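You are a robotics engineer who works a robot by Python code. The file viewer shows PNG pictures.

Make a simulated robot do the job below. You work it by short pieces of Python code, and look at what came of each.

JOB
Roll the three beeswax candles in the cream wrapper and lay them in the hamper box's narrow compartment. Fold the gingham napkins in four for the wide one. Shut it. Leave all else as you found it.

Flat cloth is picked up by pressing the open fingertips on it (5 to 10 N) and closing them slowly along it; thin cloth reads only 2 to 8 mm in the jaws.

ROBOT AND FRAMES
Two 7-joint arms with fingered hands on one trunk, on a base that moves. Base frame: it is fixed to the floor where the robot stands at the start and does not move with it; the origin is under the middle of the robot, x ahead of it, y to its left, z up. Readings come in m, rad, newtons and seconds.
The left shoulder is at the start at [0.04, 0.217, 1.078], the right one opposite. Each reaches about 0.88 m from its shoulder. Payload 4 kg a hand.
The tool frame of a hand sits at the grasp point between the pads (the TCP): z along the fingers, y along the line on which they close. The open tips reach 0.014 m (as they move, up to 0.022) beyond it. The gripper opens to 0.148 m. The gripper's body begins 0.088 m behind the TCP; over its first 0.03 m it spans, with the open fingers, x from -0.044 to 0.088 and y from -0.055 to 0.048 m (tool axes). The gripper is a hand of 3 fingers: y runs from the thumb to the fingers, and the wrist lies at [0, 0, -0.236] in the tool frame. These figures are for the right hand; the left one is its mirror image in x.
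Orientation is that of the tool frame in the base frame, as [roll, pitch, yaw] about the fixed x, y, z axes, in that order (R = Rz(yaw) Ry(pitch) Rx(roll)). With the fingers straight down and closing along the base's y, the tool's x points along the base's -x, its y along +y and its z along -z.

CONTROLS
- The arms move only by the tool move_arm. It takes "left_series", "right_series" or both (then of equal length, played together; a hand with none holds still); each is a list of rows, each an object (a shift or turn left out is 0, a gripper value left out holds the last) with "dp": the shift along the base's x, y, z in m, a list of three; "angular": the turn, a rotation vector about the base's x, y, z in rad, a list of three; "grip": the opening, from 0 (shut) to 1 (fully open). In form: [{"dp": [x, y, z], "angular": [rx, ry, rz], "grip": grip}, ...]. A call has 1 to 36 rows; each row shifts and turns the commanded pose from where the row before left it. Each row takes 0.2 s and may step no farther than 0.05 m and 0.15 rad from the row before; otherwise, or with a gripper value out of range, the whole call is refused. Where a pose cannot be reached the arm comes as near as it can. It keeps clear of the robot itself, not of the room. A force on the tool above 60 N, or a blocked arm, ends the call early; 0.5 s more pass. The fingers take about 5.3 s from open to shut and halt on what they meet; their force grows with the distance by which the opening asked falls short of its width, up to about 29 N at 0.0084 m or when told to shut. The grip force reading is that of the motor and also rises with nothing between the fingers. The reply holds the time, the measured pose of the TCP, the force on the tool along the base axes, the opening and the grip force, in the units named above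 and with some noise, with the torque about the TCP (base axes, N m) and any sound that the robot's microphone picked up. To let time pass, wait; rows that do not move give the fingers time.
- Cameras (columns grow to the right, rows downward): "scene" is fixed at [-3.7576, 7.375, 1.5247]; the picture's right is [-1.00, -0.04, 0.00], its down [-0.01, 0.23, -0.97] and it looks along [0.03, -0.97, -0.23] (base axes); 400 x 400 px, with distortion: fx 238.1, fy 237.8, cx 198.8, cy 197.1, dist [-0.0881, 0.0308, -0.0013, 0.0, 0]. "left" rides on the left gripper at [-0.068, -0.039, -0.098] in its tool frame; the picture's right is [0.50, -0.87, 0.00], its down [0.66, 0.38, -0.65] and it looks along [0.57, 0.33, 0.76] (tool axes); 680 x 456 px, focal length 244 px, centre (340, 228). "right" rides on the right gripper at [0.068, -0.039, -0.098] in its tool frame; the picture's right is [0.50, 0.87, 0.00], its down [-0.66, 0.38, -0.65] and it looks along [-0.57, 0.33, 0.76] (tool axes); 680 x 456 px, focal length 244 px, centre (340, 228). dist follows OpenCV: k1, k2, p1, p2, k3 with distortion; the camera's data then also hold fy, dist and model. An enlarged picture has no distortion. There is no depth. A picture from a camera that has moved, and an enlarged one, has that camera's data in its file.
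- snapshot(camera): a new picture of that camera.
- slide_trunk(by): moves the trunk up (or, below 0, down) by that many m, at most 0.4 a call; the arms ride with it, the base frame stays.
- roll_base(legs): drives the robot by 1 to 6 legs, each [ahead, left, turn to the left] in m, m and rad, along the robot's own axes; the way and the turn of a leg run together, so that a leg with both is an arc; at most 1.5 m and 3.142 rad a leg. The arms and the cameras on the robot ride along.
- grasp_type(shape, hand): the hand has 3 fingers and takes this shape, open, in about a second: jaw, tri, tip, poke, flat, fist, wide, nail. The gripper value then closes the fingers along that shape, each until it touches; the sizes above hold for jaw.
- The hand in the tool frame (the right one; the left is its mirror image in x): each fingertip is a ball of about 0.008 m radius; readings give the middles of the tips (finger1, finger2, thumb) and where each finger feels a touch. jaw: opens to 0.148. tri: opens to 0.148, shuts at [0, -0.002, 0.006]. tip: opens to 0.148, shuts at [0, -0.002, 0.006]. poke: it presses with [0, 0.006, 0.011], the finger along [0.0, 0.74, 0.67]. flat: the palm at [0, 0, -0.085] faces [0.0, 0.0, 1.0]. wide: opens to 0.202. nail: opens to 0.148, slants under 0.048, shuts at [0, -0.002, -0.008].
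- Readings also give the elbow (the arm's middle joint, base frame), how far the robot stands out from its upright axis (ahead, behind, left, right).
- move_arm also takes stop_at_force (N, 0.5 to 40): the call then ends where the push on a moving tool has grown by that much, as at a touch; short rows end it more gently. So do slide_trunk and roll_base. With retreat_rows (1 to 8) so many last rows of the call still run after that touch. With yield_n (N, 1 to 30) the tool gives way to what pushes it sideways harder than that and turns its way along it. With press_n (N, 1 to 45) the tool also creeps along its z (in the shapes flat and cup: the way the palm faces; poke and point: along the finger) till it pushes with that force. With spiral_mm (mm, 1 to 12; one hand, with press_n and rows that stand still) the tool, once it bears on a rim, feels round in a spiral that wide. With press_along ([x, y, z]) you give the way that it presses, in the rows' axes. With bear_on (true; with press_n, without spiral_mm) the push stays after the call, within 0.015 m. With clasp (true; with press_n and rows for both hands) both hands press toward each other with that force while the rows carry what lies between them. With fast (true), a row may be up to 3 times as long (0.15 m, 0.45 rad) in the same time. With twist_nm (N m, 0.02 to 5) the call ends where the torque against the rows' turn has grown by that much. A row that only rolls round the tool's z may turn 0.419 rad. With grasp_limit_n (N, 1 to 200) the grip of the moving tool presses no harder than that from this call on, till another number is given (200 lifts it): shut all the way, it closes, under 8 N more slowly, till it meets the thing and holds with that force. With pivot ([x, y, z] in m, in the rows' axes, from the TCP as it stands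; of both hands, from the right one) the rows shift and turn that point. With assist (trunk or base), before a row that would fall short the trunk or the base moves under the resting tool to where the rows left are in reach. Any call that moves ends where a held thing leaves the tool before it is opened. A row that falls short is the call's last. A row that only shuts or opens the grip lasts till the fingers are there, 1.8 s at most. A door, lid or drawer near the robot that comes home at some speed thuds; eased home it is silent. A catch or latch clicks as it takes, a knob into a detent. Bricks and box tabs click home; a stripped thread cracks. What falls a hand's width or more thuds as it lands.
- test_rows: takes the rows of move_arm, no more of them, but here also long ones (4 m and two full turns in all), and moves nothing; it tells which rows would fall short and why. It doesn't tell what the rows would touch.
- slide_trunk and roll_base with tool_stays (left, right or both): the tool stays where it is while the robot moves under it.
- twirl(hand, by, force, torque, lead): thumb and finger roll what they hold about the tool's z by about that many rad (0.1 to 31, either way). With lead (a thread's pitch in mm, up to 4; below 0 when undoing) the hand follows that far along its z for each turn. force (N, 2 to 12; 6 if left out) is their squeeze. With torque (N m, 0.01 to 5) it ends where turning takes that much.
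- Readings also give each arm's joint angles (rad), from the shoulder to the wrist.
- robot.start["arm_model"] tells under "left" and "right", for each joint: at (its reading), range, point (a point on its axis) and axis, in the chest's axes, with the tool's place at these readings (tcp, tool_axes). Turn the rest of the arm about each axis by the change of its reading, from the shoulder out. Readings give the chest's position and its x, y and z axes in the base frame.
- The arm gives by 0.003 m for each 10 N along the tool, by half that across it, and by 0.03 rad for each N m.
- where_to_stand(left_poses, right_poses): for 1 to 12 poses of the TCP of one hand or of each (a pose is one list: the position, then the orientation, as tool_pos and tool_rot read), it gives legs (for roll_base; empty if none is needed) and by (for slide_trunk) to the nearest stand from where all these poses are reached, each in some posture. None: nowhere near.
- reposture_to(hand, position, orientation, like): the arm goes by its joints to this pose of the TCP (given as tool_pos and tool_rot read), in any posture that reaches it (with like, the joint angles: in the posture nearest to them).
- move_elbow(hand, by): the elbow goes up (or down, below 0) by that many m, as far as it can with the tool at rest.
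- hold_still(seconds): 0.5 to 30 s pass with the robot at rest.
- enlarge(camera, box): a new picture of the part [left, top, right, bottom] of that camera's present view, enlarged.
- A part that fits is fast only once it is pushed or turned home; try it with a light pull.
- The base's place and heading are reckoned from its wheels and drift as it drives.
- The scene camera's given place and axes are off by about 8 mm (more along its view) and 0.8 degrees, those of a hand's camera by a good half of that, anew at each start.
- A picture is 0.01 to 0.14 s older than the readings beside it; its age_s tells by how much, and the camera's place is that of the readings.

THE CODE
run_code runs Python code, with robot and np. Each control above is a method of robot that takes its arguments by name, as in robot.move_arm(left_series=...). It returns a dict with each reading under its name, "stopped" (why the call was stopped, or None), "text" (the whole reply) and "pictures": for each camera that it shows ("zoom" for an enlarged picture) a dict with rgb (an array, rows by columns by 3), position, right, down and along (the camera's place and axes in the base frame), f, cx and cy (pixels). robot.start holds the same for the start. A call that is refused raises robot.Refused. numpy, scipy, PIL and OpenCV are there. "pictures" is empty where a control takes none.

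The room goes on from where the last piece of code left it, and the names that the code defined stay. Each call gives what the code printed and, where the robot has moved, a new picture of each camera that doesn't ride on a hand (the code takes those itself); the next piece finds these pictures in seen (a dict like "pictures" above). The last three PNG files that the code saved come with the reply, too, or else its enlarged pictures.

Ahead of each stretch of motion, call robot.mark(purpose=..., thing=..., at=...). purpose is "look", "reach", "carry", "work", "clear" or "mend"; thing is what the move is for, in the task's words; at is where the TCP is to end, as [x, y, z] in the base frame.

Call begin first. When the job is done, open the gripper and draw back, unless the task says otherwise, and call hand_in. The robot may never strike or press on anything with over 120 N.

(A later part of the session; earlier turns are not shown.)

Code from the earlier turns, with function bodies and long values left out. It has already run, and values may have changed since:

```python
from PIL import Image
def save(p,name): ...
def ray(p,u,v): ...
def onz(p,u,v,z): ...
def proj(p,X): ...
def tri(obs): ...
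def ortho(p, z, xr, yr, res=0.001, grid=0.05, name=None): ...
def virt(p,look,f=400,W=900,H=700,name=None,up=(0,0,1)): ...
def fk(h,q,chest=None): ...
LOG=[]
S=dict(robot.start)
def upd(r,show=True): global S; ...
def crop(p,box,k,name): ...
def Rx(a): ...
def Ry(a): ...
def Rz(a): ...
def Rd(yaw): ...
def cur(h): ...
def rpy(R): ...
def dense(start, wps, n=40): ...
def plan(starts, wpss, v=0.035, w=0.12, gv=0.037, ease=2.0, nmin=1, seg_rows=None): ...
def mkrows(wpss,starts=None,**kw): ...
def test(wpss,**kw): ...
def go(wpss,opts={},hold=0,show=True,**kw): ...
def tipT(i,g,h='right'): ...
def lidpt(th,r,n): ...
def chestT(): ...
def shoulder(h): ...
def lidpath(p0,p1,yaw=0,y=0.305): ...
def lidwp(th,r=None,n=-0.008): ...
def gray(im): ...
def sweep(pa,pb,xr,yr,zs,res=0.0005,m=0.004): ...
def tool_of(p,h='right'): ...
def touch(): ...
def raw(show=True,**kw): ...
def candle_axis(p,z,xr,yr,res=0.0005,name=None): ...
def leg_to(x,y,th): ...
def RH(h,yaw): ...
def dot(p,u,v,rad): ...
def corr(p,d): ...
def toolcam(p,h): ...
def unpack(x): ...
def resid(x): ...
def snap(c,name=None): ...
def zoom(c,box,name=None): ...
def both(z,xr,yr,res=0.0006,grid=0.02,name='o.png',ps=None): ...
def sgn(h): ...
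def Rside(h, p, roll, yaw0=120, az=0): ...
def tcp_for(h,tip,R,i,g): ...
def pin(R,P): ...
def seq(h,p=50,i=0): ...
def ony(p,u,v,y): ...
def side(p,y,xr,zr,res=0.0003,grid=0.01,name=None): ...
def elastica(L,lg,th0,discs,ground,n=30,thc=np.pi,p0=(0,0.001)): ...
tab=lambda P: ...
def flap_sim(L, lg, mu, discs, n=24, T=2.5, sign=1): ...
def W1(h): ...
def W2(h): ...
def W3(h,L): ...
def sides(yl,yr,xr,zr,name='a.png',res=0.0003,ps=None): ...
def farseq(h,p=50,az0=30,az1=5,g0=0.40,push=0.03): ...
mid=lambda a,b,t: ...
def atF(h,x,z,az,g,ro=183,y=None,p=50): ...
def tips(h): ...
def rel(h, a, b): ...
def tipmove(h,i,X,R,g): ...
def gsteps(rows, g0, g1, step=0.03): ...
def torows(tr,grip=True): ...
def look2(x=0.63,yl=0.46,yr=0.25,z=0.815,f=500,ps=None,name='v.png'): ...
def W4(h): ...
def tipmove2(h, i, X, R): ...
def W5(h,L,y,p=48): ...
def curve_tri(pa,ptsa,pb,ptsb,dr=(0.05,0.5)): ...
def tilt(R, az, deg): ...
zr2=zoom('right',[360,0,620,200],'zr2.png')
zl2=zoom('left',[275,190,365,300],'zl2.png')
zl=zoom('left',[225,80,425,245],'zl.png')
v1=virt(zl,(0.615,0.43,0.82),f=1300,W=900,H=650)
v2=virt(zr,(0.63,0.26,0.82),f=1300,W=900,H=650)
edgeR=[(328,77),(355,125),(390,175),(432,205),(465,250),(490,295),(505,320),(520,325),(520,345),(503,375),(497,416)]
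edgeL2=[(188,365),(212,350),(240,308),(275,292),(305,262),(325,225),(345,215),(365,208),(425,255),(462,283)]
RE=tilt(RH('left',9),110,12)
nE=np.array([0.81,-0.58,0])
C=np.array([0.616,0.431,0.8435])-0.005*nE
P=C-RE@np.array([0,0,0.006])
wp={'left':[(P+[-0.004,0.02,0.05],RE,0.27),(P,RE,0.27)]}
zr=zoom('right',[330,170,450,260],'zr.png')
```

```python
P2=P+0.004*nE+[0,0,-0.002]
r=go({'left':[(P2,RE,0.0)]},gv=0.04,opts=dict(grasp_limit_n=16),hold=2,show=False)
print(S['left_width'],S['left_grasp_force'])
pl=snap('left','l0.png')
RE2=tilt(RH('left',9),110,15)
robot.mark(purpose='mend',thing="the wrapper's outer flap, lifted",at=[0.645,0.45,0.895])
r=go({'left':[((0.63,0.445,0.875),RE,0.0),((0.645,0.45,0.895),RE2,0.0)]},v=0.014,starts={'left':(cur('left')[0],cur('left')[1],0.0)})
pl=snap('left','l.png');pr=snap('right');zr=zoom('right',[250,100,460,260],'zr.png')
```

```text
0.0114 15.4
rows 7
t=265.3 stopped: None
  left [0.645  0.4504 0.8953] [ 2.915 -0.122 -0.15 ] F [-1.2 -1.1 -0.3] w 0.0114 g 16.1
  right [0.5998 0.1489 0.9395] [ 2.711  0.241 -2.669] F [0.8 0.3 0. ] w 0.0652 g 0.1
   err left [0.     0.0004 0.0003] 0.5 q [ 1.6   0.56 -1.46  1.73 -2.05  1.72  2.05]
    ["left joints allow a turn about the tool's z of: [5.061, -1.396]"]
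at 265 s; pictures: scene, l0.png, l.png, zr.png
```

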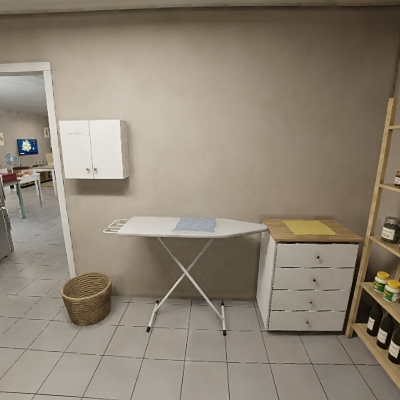

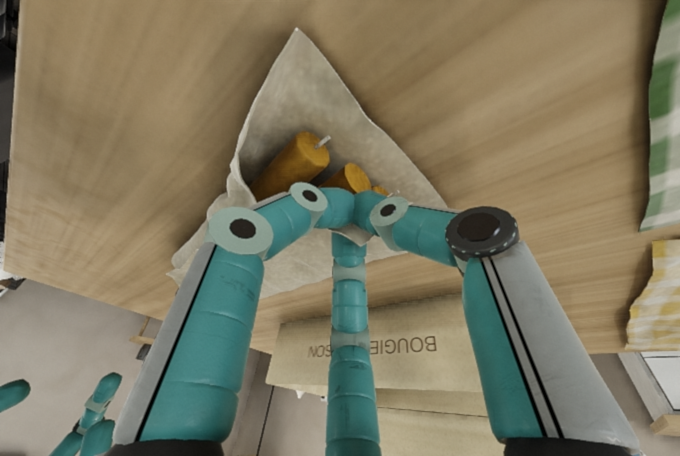

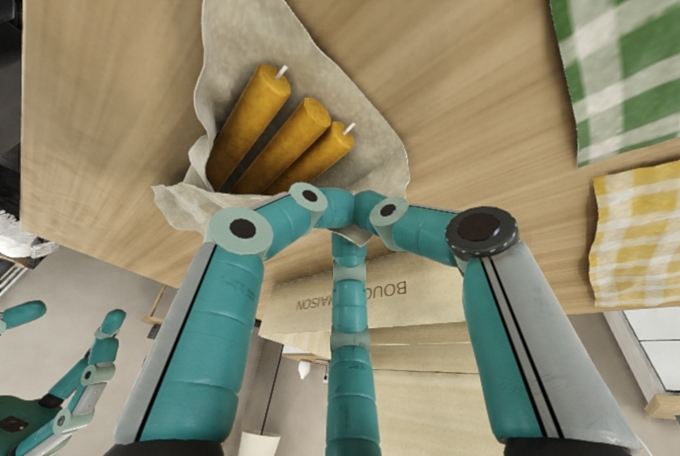

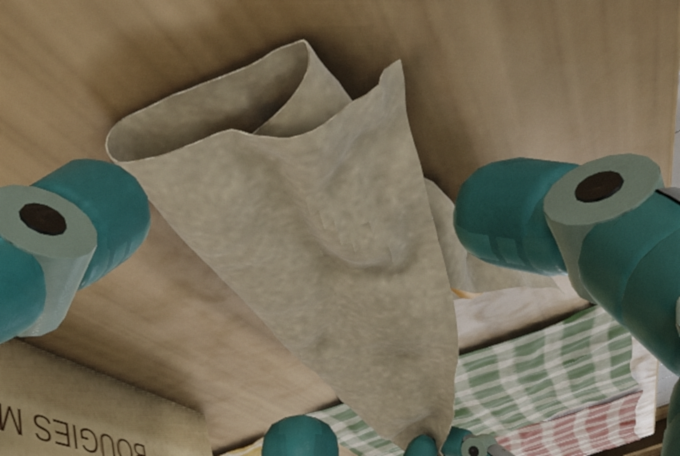

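```python
zl=zoom('left',[140,0,440,250],'zl.png')
ps={'left':pl,'right':pr}
both(0.825,(0.52,0.74),(0.17,0.53),res=0.0005,ps=ps)
v1=virt(pl,(0.61,0.37,0.82),f=800,W=900,H=650,name='v.png',up=(1,0,0))
```

```text
at 265 s; pictures: zl.png, o.png, v.png
```

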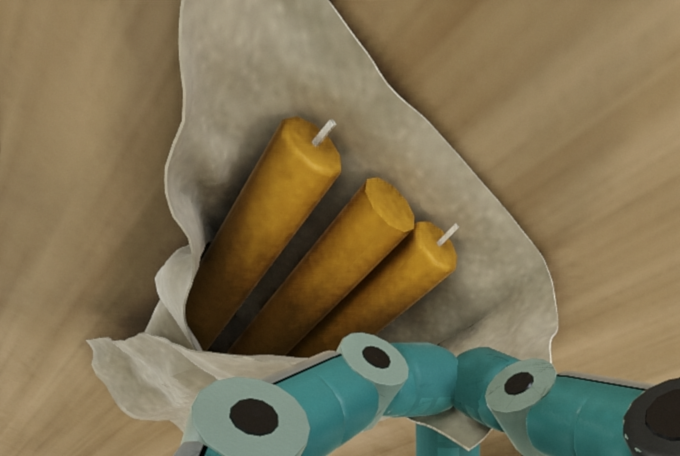

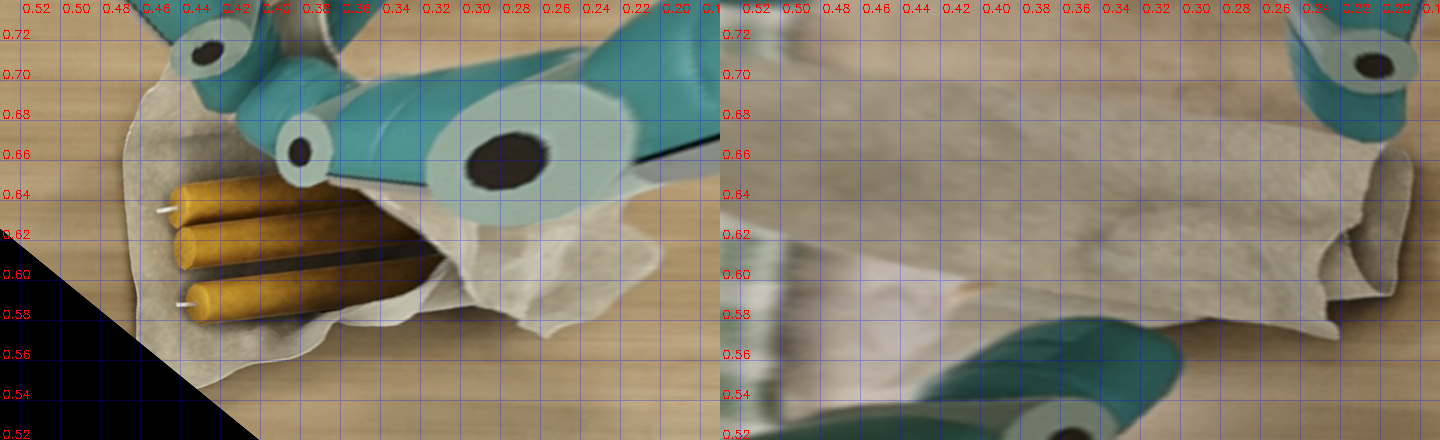

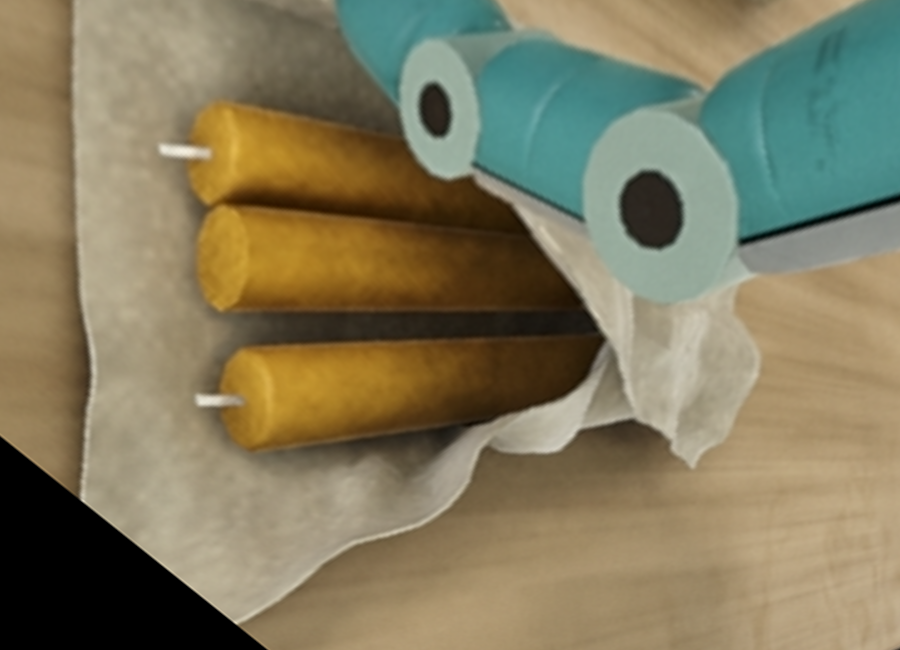

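```python
def st(h,g): 
    c=cur(h); return {h:(c[0],c[1],g)}
RE3=tilt(RH('left',20),115,22)
wp={'left':[((0.685,0.455,0.918),tilt(RH('left',14),112,19),0.0),((0.735,0.458,0.895),RE3,0.0)]}
test(wp,starts=st('left',0.0))
robot.mark(purpose='mend',thing="the wrapper's outer flap, swung back",at=[0.735,0.458,0.895])
r=go(wp,v=0.018,starts=st('left',0.0))
pl=snap('left','l.png');pr=snap('right');zr=zoom('right',[230,90,470,270],'zr.png')
both(0.825,(0.52,0.78),(0.17,0.53),res=0.0005,ps={'left':pl,'right':pr});
```

```text
rows 5 every row is in reach
left fingertips at the last pose, as now bent (base frame): [[0.729, 0.459, 0.891], [0.741, 0.452, 0.895], [0.739, 0.464, 0.889]]
rows 8
t=267.4 stopped: None
  left [0.7349 0.4579 0.8944] [ 2.861 -0.271 -0.306] F [-2.4 -1.9  0.2] w 0.0112 g 15.9
  right [0.5998 0.1489 0.9396] [ 2.711  0.241 -2.669] F [0.9 0.7 0.1] w 0.0652 g 0.1
   err left [-0.0001 -0.0001 -0.0006] 0.34 q [ 1.56  0.51 -1.43  1.4  -1.98  1.58  1.64]
    ["left joints allow a turn about the tool's z of: [4.538, -1.745]"]
at 267 s; pictures: scene, l.png, zr.png, o.png
```

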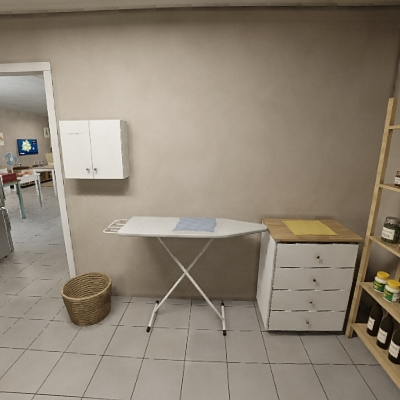

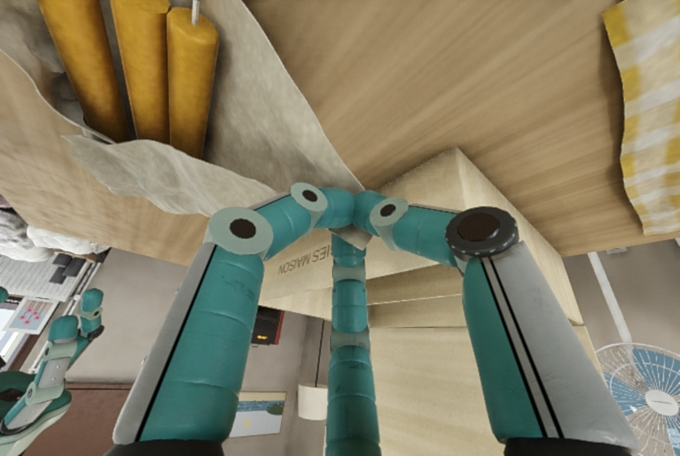

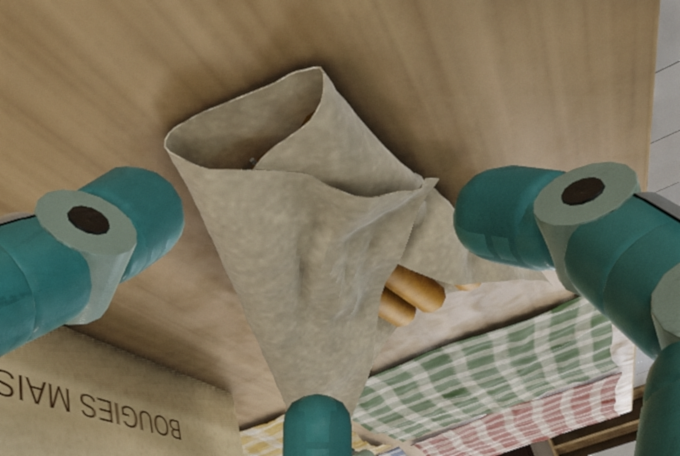

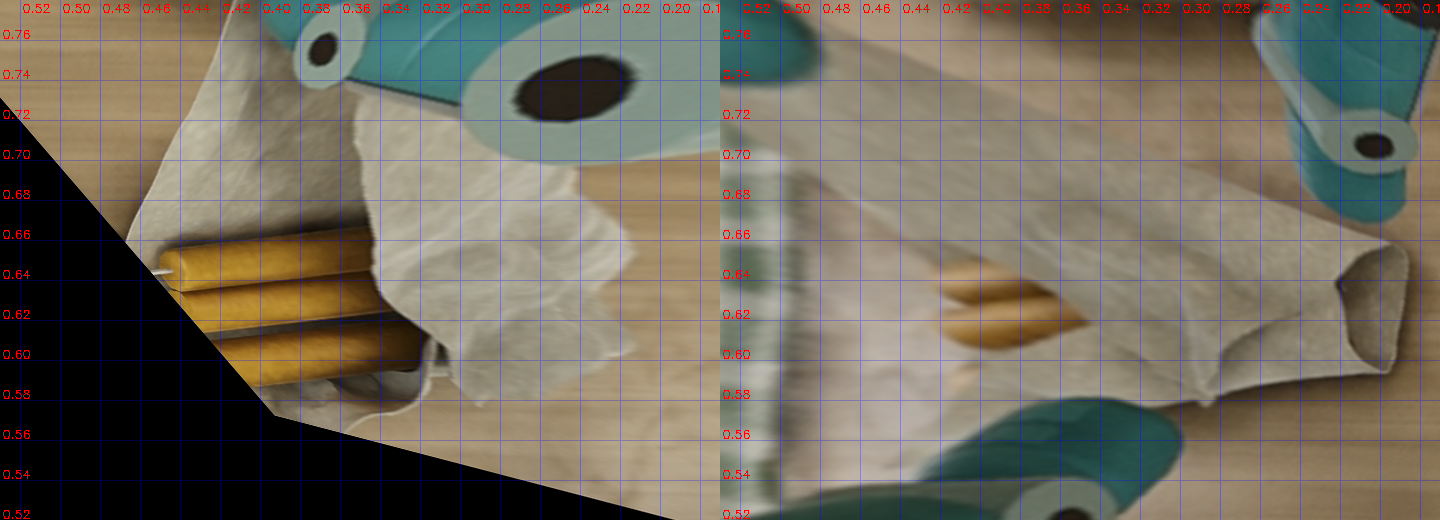

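```python
RN=tilt(Rd(85),225,15)
wp={'right':[((0.555,0.27,0.95),tilt(Rd(58),250,20),0.38),((0.545,0.405,0.915),RN,0.30)]}
test(wp)
robot.mark(purpose='mend',thing="the wrapper's near flap, left corner",at=[0.545,0.405,0.915])
r=go(wp)
pl=snap('left','l.png');pr=snap('right','r.png')
both(0.82,(0.50,0.76),(0.19,0.53),res=0.0005,ps={'left':pl,'right':pr});
```

```text
rows 11 every row is in reach
right fingertips at the last pose, as now bent (base frame): [[0.524, 0.375, 0.899], [0.529, 0.443, 0.913], [0.585, 0.403, 0.916]]
rows 11
t=270.9 stopped: None
  left [0.7353 0.4587 0.8942] [ 2.859 -0.271 -0.306] F [-2.9 -1.7  0.1] w 0.0112 g 15.7
  right [0.5452 0.4056 0.9159] [-2.974  0.197 -1.644] F [0.3 0.1 0. ] w 0.0431 g 0.0
   err right [0.0002 0.0006 0.0009] 0.26 q [ 1.84  0.25 -1.66  2.   -2.02  1.55  1.4 ]
    ["right joints allow a turn about the tool's z of: [2.269, -4.363]"]
at 271 s; pictures: scene, l.png, r.png, o.png
```

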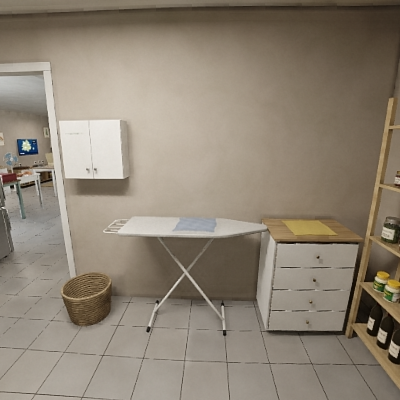

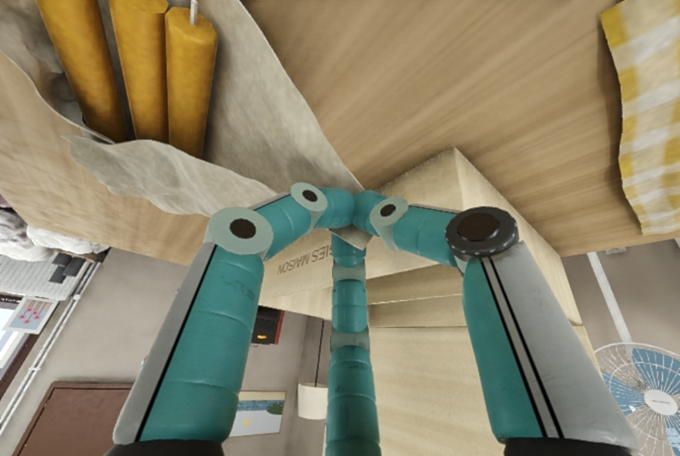

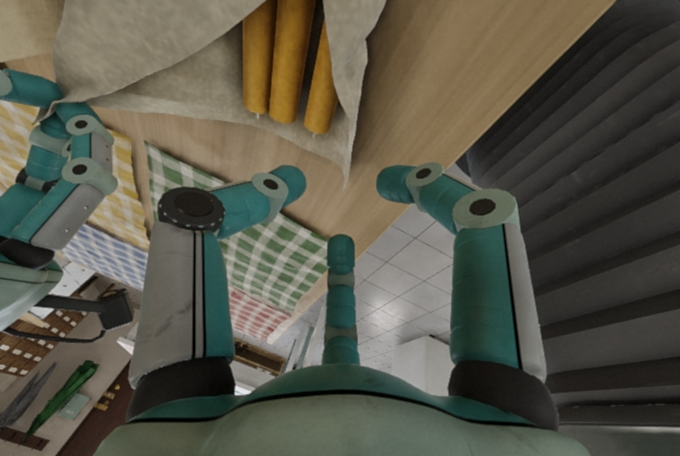

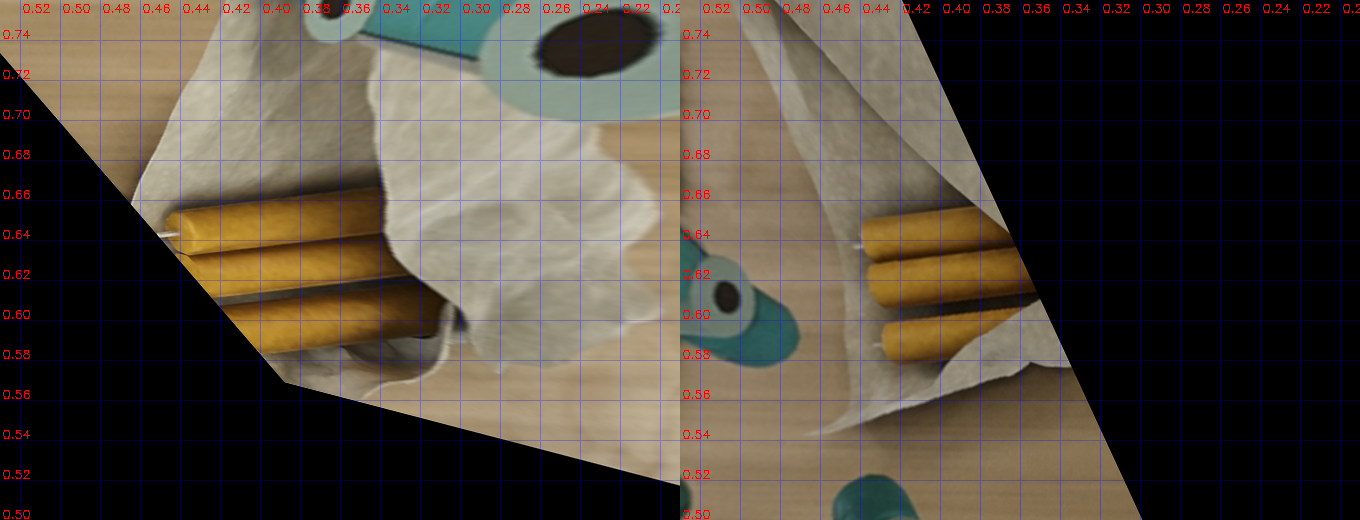

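```python
zr=zoom('right',[230,0,430,200],'zr.png'); zl=zoom('left',[0,0,240,200],'zl.png')
print(zr['position'],zl['position'])
for z in (0.81,0.82,0.83,0.84): print(z,onz(pr,345,189,z))
```

```text
[0.5615 0.3181 1.0079] [0.6739 0.5381 0.9504]
0.81 [0.5402 0.4742 0.81  ]
0.82 [0.5412 0.4664 0.82  ]
0.83 [0.5423 0.4585 0.83  ]
0.84 [0.5434 0.4506 0.84  ]
at 271 s; pictures: zr.png, zl.png
```

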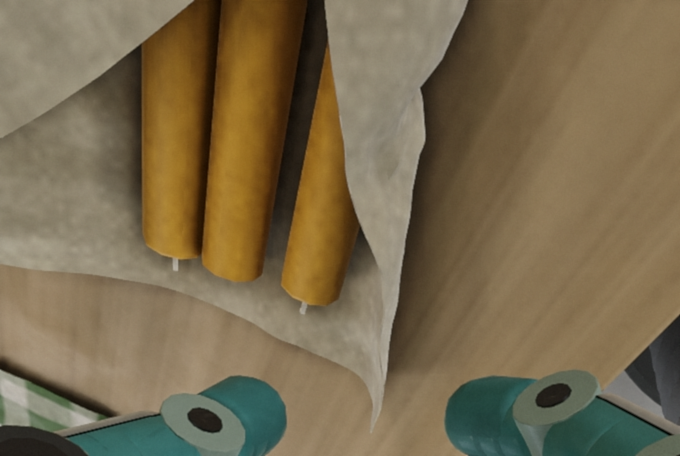

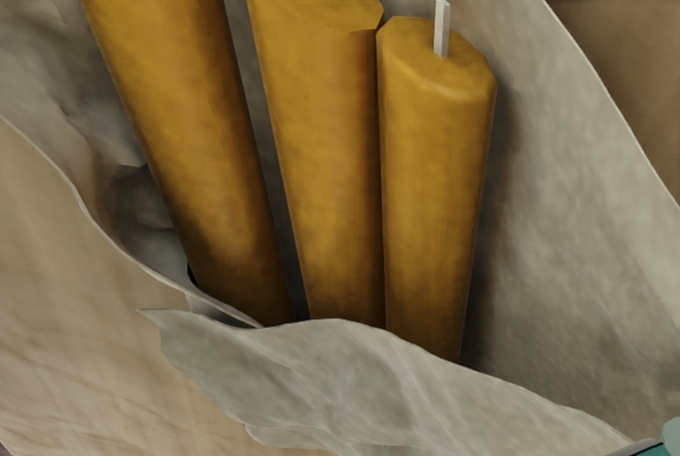

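```python
import os,time
for f in sorted(os.listdir('.'),key=lambda f:os.path.getmtime(f)):
    if f.endswith('.png'): print(f,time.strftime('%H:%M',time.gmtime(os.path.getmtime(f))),end='; ')
print()
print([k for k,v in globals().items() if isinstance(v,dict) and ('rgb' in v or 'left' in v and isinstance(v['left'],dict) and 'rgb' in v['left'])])
print(tri([(zl2,335,27),(zr,372,432)]))
# where were the hands pressing earlier
for L_ in LOG:
    if L_.get('left_grasp_force',0)>8 or L_.get('right_grasp_force',0)>8:
        print(L_['clock'],np.round(L_['left_tool_pos'],3),L_['left_grasp_force'],np.round(L_['right_tool_pos'],3),L_['right_grasp_force'])
```

```text
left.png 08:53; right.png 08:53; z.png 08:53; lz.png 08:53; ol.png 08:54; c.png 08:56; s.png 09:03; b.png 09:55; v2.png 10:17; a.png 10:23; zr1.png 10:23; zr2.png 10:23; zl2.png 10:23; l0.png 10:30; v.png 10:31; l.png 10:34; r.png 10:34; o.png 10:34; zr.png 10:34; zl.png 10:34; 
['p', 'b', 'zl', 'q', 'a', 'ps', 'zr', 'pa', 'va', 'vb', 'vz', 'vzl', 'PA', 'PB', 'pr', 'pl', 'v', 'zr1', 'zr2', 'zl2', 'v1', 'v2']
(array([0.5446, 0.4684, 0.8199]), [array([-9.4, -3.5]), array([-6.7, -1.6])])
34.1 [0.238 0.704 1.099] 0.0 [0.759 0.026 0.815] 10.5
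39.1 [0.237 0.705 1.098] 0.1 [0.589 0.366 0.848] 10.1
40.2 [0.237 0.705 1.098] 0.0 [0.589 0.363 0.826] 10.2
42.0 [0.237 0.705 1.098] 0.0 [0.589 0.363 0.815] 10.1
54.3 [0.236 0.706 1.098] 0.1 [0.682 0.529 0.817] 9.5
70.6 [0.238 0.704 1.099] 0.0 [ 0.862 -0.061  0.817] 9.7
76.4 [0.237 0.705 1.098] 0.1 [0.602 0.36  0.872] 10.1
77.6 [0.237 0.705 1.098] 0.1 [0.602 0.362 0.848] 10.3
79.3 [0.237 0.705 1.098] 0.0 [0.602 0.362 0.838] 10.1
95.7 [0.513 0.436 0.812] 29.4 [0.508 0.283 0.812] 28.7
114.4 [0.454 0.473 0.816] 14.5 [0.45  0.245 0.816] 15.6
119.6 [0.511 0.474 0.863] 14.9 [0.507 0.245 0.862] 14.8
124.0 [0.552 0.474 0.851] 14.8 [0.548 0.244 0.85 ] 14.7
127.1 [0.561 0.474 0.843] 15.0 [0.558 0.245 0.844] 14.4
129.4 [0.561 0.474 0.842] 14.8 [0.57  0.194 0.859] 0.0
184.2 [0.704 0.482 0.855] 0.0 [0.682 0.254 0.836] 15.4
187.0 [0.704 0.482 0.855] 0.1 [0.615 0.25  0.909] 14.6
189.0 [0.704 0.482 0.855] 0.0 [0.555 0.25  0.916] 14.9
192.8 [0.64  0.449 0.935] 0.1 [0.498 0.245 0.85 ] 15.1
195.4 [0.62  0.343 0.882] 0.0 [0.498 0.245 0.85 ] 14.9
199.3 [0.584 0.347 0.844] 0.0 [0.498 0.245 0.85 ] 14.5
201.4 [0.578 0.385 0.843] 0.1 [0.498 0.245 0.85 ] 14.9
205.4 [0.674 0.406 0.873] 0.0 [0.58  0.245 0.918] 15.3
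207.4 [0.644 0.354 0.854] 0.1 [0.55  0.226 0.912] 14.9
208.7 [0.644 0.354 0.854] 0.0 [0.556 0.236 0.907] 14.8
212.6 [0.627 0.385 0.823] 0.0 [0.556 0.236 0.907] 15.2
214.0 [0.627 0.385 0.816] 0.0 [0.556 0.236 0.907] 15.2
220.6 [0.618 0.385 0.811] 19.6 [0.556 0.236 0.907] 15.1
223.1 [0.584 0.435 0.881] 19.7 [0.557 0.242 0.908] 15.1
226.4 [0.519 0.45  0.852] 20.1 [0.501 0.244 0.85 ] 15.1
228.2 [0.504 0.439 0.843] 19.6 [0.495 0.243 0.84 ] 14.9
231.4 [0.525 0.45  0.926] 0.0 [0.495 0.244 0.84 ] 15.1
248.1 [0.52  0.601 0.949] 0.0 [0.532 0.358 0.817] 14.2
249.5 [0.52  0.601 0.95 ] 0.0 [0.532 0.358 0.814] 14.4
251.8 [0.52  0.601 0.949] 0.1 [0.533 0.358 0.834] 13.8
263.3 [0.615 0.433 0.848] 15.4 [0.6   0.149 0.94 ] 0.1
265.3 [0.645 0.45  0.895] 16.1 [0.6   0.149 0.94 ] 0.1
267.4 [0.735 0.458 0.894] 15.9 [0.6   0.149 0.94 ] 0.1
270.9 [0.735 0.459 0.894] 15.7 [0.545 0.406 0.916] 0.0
at 271 s; pictures: none, as the robot has not moved
```

View /tmp

```text
4.0K	/tmp
```

```python
print(os.getcwd())
Image.open('ol.png').save('t1.png'); Image.open('c.png').save('t2.png'); Image.open('s.png').save('t3.png')
```

```text
/workdir/runs/start0
at 271 s; pictures: t1.png, t2.png, t3.png
```

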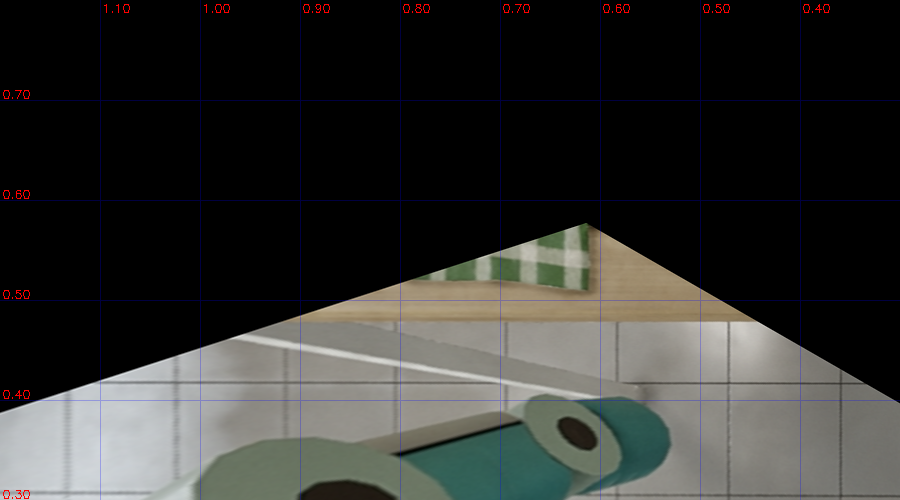

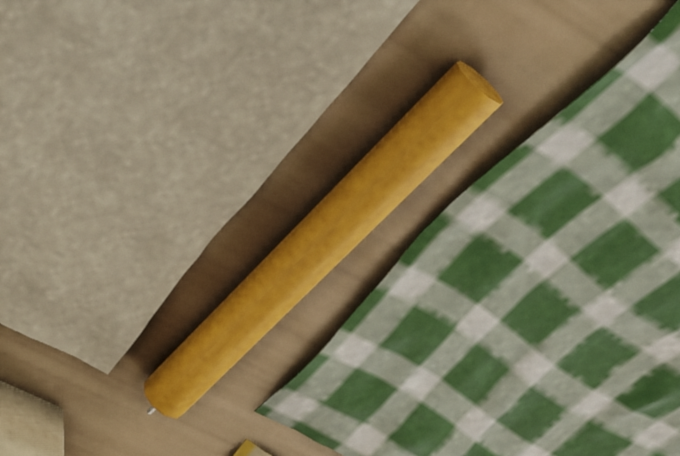

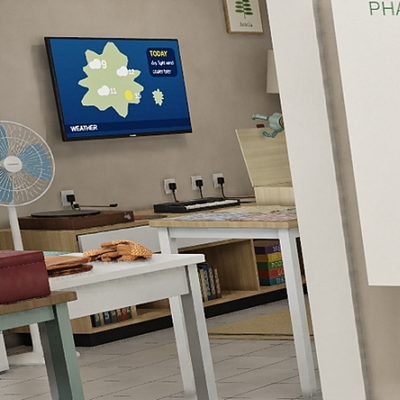

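```python
eR=[(372,432),(380,400),(382,350),(382,300),(380,265),(362,225),(348,185),(340,120),(330,55),(326,0)]
eL2=[(350,27),(335,27),(320,40),(312,70),(300,100),(285,135),(277,180),(300,205),(325,225)]
print(curve_tri(zr,eR,zl2,eL2,dr=(0.1,0.3)))
eL=[(0,120),(40,150),(75,190),(95,225),(140,265),(200,295),(262,327)]
print(curve_tri(zr,eR[4:],zl,eL,dr=(0.1,0.3)))
print('candle ends',[np.round(onz(zr,u,v,0.813),4) for u,v in ((310,283),(232,260),(172,238))])
print('side edge',[np.round(onz(zr,u,v,0.804),4) for u,v in ((360,372),(280,340),(180,292))])
```

```text
[[ 0.5446  0.4462  0.8468  8.4803]
 [ 0.5474  0.4368  0.84    8.2816]
 [ 0.5552  0.4212  0.8358  0.0086]
 [ 0.5631  0.4318  0.7836  0.0377]
 [ 0.5682  0.3971  0.8327  0.2224]
 [ 0.5782  0.3896  0.8319  0.0131]
 [ 0.5866  0.3826  0.8297  0.271 ]
 [ 0.596   0.3709  0.8234  6.1624]
 [ 0.6054  0.3602  0.8173 19.0318]
 [ 0.6118  0.3512  0.8122 25.7435]]
[[  0.5678   0.3922   0.8437 150.5671]
 [  0.5771   0.3851   0.8432  30.2123]
 [  0.5847   0.3777   0.8432   0.494 ]
 [  0.5918   0.3644   0.8461   0.3552]
 [  0.5989   0.354    0.8453   0.1781]
 [  0.6042   0.3462   0.8415   0.2583]]
candle ends [array([0.5893, 0.425 , 0.813 ]), array([0.6189, 0.4323, 0.813 ]), array([0.6422, 0.4364, 0.813 ])]
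side edge [array([0.5578, 0.4546, 0.804 ]), array([0.5939, 0.4596, 0.804 ]), array([0.6391, 0.4622, 0.804 ])]
at 271 s; pictures: none, as the robot has not moved
```

```python
RN=tilt(Rd(108),235,12); nN=np.array([0.92,0.38,0])
C=np.array([0.560,0.415,0.823]); P=C-0.006*nN-RN@np.array([0,0,0.006])
print(P,[np.round(P+RN@tipT(i,0.2,'right'),4) for i in range(3)])
wp={'right':[(P+[-0.002,-0.002,0.035],RN,0.2),(P,RN,0.2)]}
test(wp)
robot.mark(purpose='mend',thing="the wrapper's near flap, left corner",at=list(P))
r=go(wp,v=[0.025,0.014])
pr=snap('right','r.png');zr=zoom('right',[230,80,450,300],'zr.png');pl=snap('left','l.png')
```

```text
[0.5538 0.4117 0.8289] [array([0.55  , 0.3908, 0.8186]), array([0.5375, 0.4279, 0.8236]), array([0.5759, 0.4194, 0.8268])]
rows 7 every row is in reach
right fingertips at the last pose, as now bent (base frame): [[0.548, 0.384, 0.817], [0.532, 0.433, 0.823], [0.582, 0.422, 0.828]]
rows 8
t=272.9 stopped: None
  left [0.7353 0.4587 0.8942] [ 2.859 -0.271 -0.306] F [-2.9 -1.6 -0.2] w 0.0112 g 15.9
  right [0.5537 0.4124 0.8288] [-2.971  0.127 -1.246] F [0.8 0.6 0.9] w 0.03 g 0.0
   err right [-0.0001  0.0007 -0.0001] 0.17 q [ 1.71  0.21 -1.79  1.92 -2.07  1.41  1.02]
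    ["right joints allow a turn about the tool's z of: [2.618, -4.014]"]
at 273 s; pictures: scene, r.png, zr.png, l.png
```

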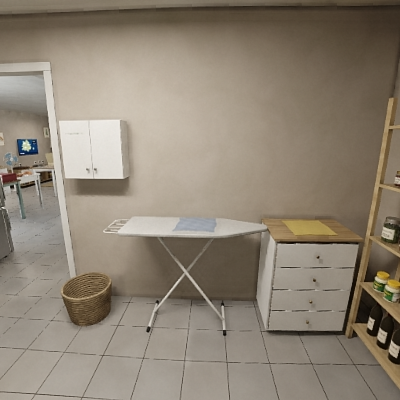

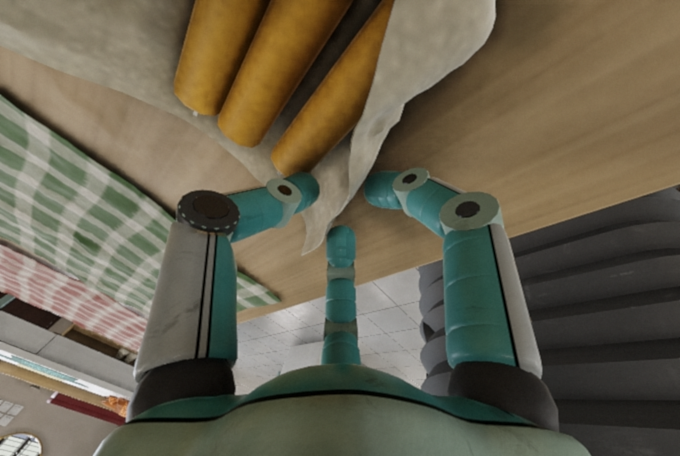

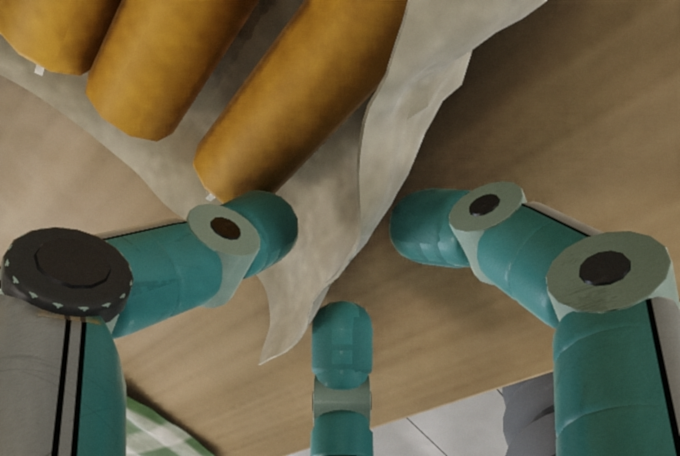

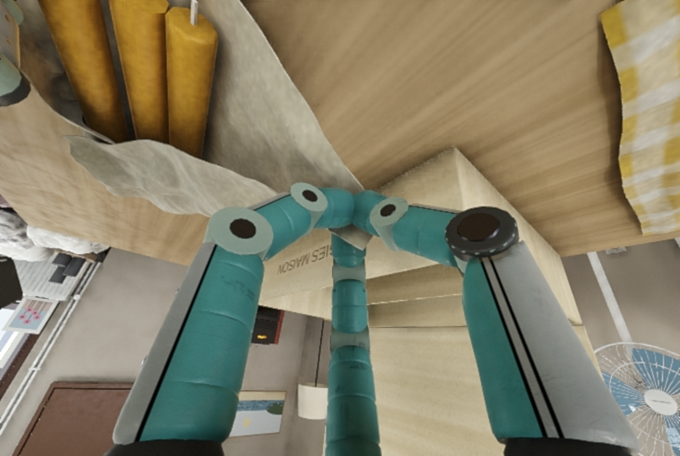

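```python
for z in (0.83,0.84,0.85): print(onz(zr,262,362,z), onz(zr,355,245,z))
P2=P+0.004*nN+[0,0,-0.002]
r=go({'right':[(P2,RN,0.0)]},gv=0.04,opts=dict(grasp_limit_n=16),hold=2,show=False)
print(S['right_width'],S['right_grasp_force'])
pr=snap('right','r.png')
```

```text
[0.5444 0.4566 0.83  ] [0.561  0.4034 0.83  ]
[0.5502 0.4449 0.84  ] [0.5651 0.3973 0.84  ]
[0.556  0.4333 0.85  ] [0.5692 0.3911 0.85  ]
0.0108 15.9
at 276 s; pictures: scene, r.png
```

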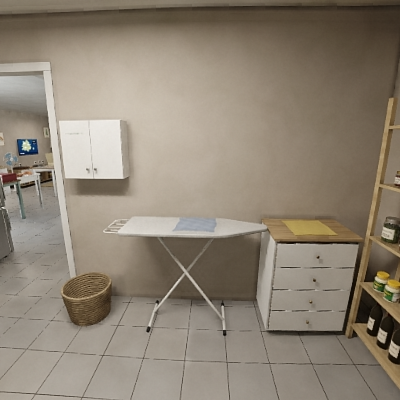

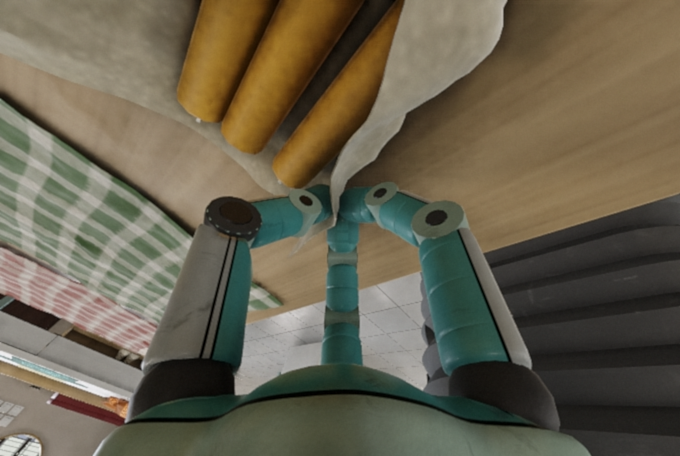

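```python
stB={**st('left',0.0),**st('right',0.0)}
RN2=tilt(Rd(94),220,20)
RE4=tilt(RH('left',20),100,24)
wp={'right':[((0.572,0.413,0.848),tilt(Rd(104),232,13),0.0),((0.605,0.412,0.853),tilt(Rd(99),225,16),0.0),((0.640,0.412,0.849),RN2,0.0)],
    'left':[((0.737,0.459,0.89),RE3,0.0),((0.741,0.460,0.882),tilt(RH('left',20),108,23),0.0),((0.745,0.461,0.873),RE4,0.0)]}
test(wp,starts=stB,v=0.012)
robot.mark(purpose='work',thing="the wrapper's near flap, over the candles",at=[0.64,0.412,0.849])
r=go(wp,v=0.011,starts=stB)
pr=snap('right','r.png');pl=snap('left','l.png')
```

```text
rows 10 every row is in reach
left fingertips at the last pose, as now bent (base frame): [[0.738, 0.461, 0.87], [0.75, 0.454, 0.873], [0.748, 0.466, 0.868]]
right fingertips at the last pose, as now bent (base frame): [[0.639, 0.406, 0.844], [0.637, 0.417, 0.846], [0.651, 0.413, 0.848]]
rows 11
t=279.0 stopped: None
  left [0.7451 0.4612 0.8731] [ 2.773 -0.208 -0.312] F [-2.4 -1.6  0.2] w 0.0112 g 15.8
  right [0.6402 0.4119 0.8496] [-2.857  0.201 -1.471] F [ 0.1  0.8 -0.5] w 0.0108 g 15.6
   err right [ 0.0002 -0.0001  0.0006] 0.14 q [ 1.7   0.24 -1.76  1.74 -2.13  1.37  1.1 ]
   err left [0.0001 0.0002 0.0001] 0.2 q [ 1.52  0.48 -1.41  1.23 -1.88  1.6   1.47]
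    ["left joints allow a turn about the tool's z of: [4.363, -1.571]", "right joints allow a turn about the tool's z of: [2.443, -4.189]"]
at 279 s; pictures: scene, r.png, l.png
```

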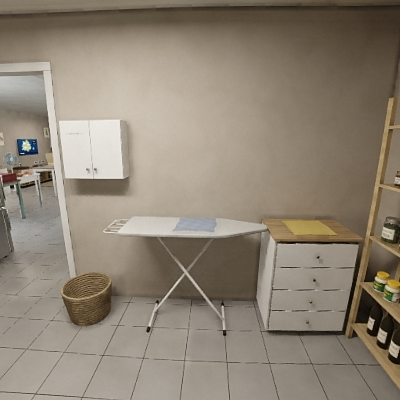

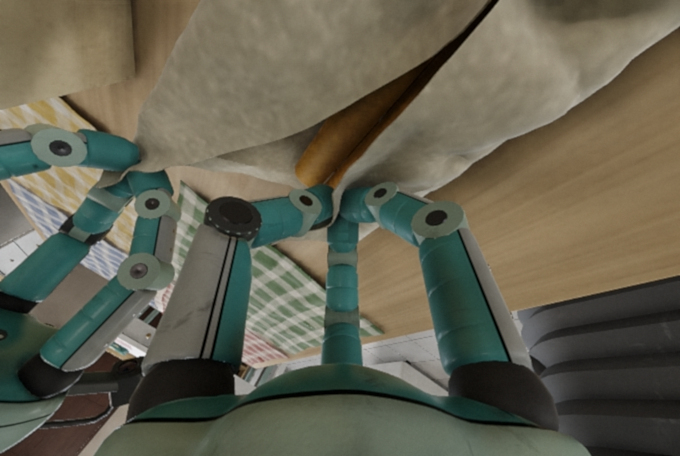

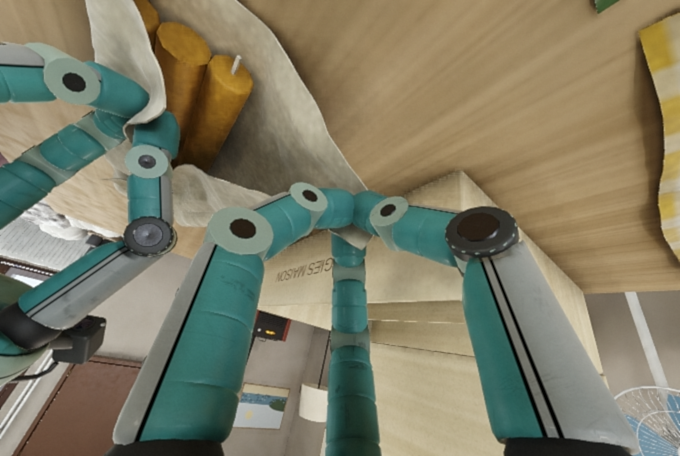

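```python
zl=zoom('left',[60,0,330,200],'zl.png')
both(0.815,(0.54,0.76),(0.25,0.50),res=0.0004,ps={'left':pl,'right':pr})
side(zl,0.435,(0.58,0.72),(0.79,0.87),res=0.0002,name='a.png');
```

```text
at 279 s; pictures: zl.png, o.png, a.png
```

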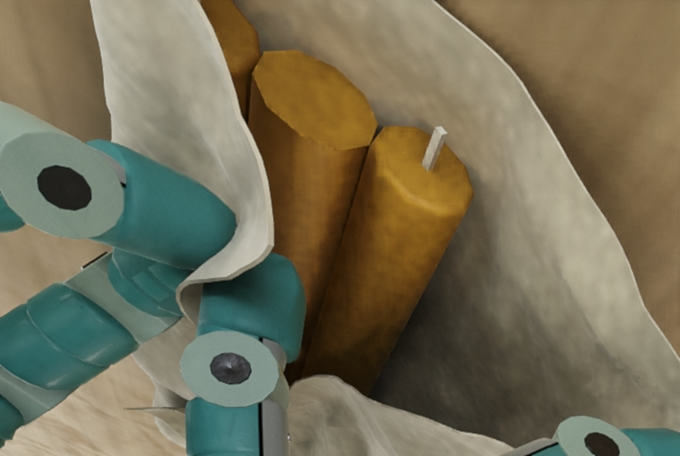

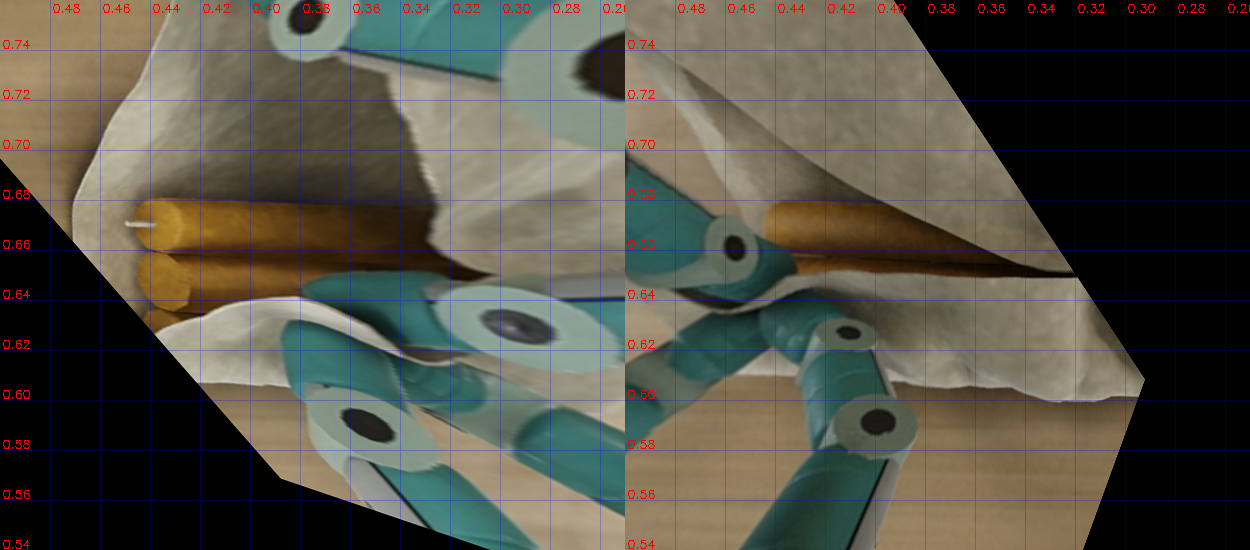

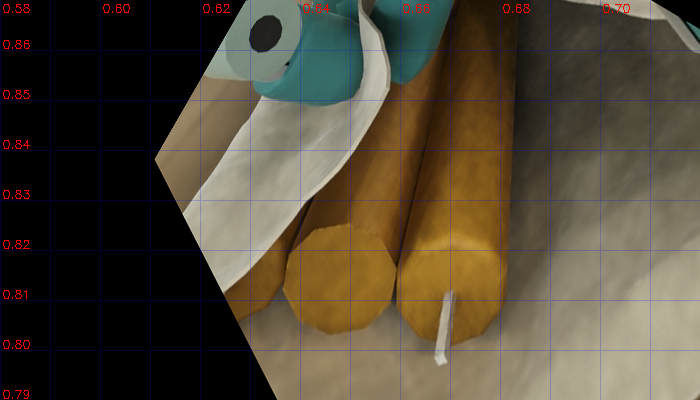

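```python
RN3=tilt(Rd(92),205,28)
stR=st('right',0.0)
wp={'right':[((0.657,0.412,0.8425),RN3,0.0),((0.664,0.412,0.8445),RN3,0.19)]}
test(wp,starts=stR,v=0.01)
r=go(wp,v=0.008,starts=stR,hold=2)
print(tips('right'))
pr=snap('right','r.png');pl=snap('left','l.png')
```

```text
rows 9 every row is in reach
right fingertips at the last pose, as now bent (base frame): [[0.663, 0.406, 0.839], [0.661, 0.417, 0.841], [0.674, 0.412, 0.845]]
rows 12
t=282.0 stopped: None
  left [0.7451 0.4614 0.8731] [ 2.772 -0.209 -0.312] F [-2.  -1.6  0. ] w 0.0112 g 16.7
  right [0.6641 0.4116 0.8453] [-2.686  0.182 -1.492] F [0.7 1.1 2.8] w 0.0285 g 0.1
   err right [ 0.0001 -0.0004  0.0008] 0.15 q [ 1.71  0.22 -1.83  1.79 -2.35  1.34  1.29]
    ["right joints allow a turn about the tool's z of: [2.269, -4.887]"]
[[0.658  0.3943 0.8325]
 [0.655  0.4316 0.8389]
 [0.6867 0.4129 0.8502]]
at 282 s; pictures: scene, r.png, l.png
```

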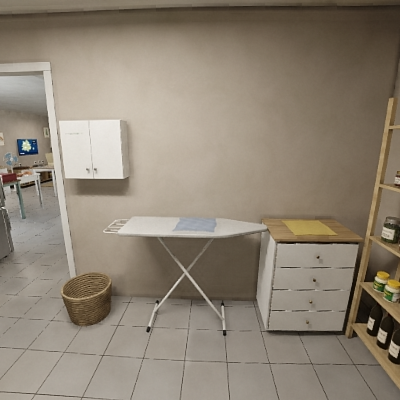

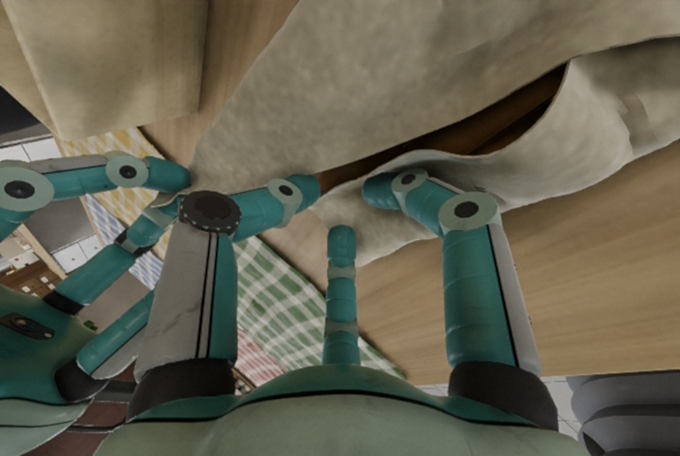

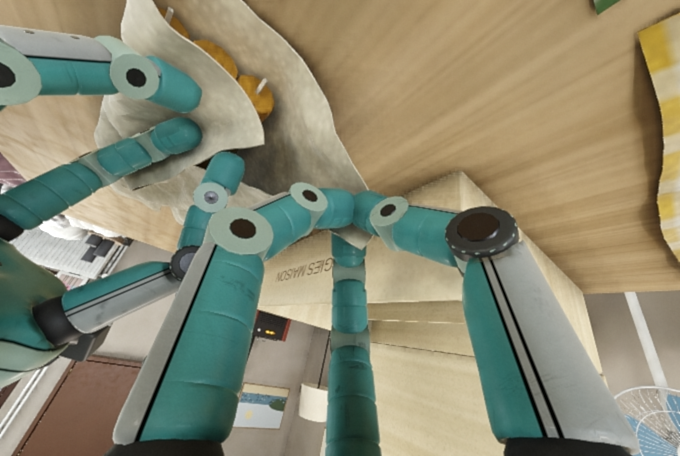

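```python
RV=tilt(Rd(60),250,30)
wp={'right':[((0.660,0.410,0.868),RN3,0.19),((0.63,0.38,0.915),tilt(Rd(85),220,26),0.24),((0.575,0.24,0.925),RV,0.33)]}
test(wp)
robot.mark(purpose='reach',thing="the wrapper's far flap, right corner",at=[0.575,0.24,0.925])
r=go(wp,v=[0.012,0.025,0.035])
pr=snap('right','r.png');pl=snap('left','l.png')
both(0.83,(0.54,0.76),(0.18,0.50),res=0.0005,ps={'left':pl,'right':pr});
```

```text
rows 10 every row is in reach
right fingertips at the last pose, as now bent (base frame): [[0.557, 0.234, 0.91], [0.575, 0.262, 0.929], [0.595, 0.232, 0.916]]
rows 12
t=285.6 stopped: None
  left [0.7451 0.4603 0.8732] [ 2.773 -0.208 -0.312] F [-2.3 -1.8 -0.1] w 0.0112 g 16.3
  right [0.5752 0.2399 0.9236] [ 3.042  0.518 -2.122] F [ 0.2  0.6 -1. ] w 0.0485 g 0.1
   err right [ 0.0002 -0.0001 -0.0014] 0.2 q [ 1.65  0.9  -1.5   2.13 -1.84  1.33  1.38]
    ["right joints allow a turn about the tool's z of: [1.745, -4.363]"]
at 286 s; pictures: scene, r.png, l.png, o.png
```

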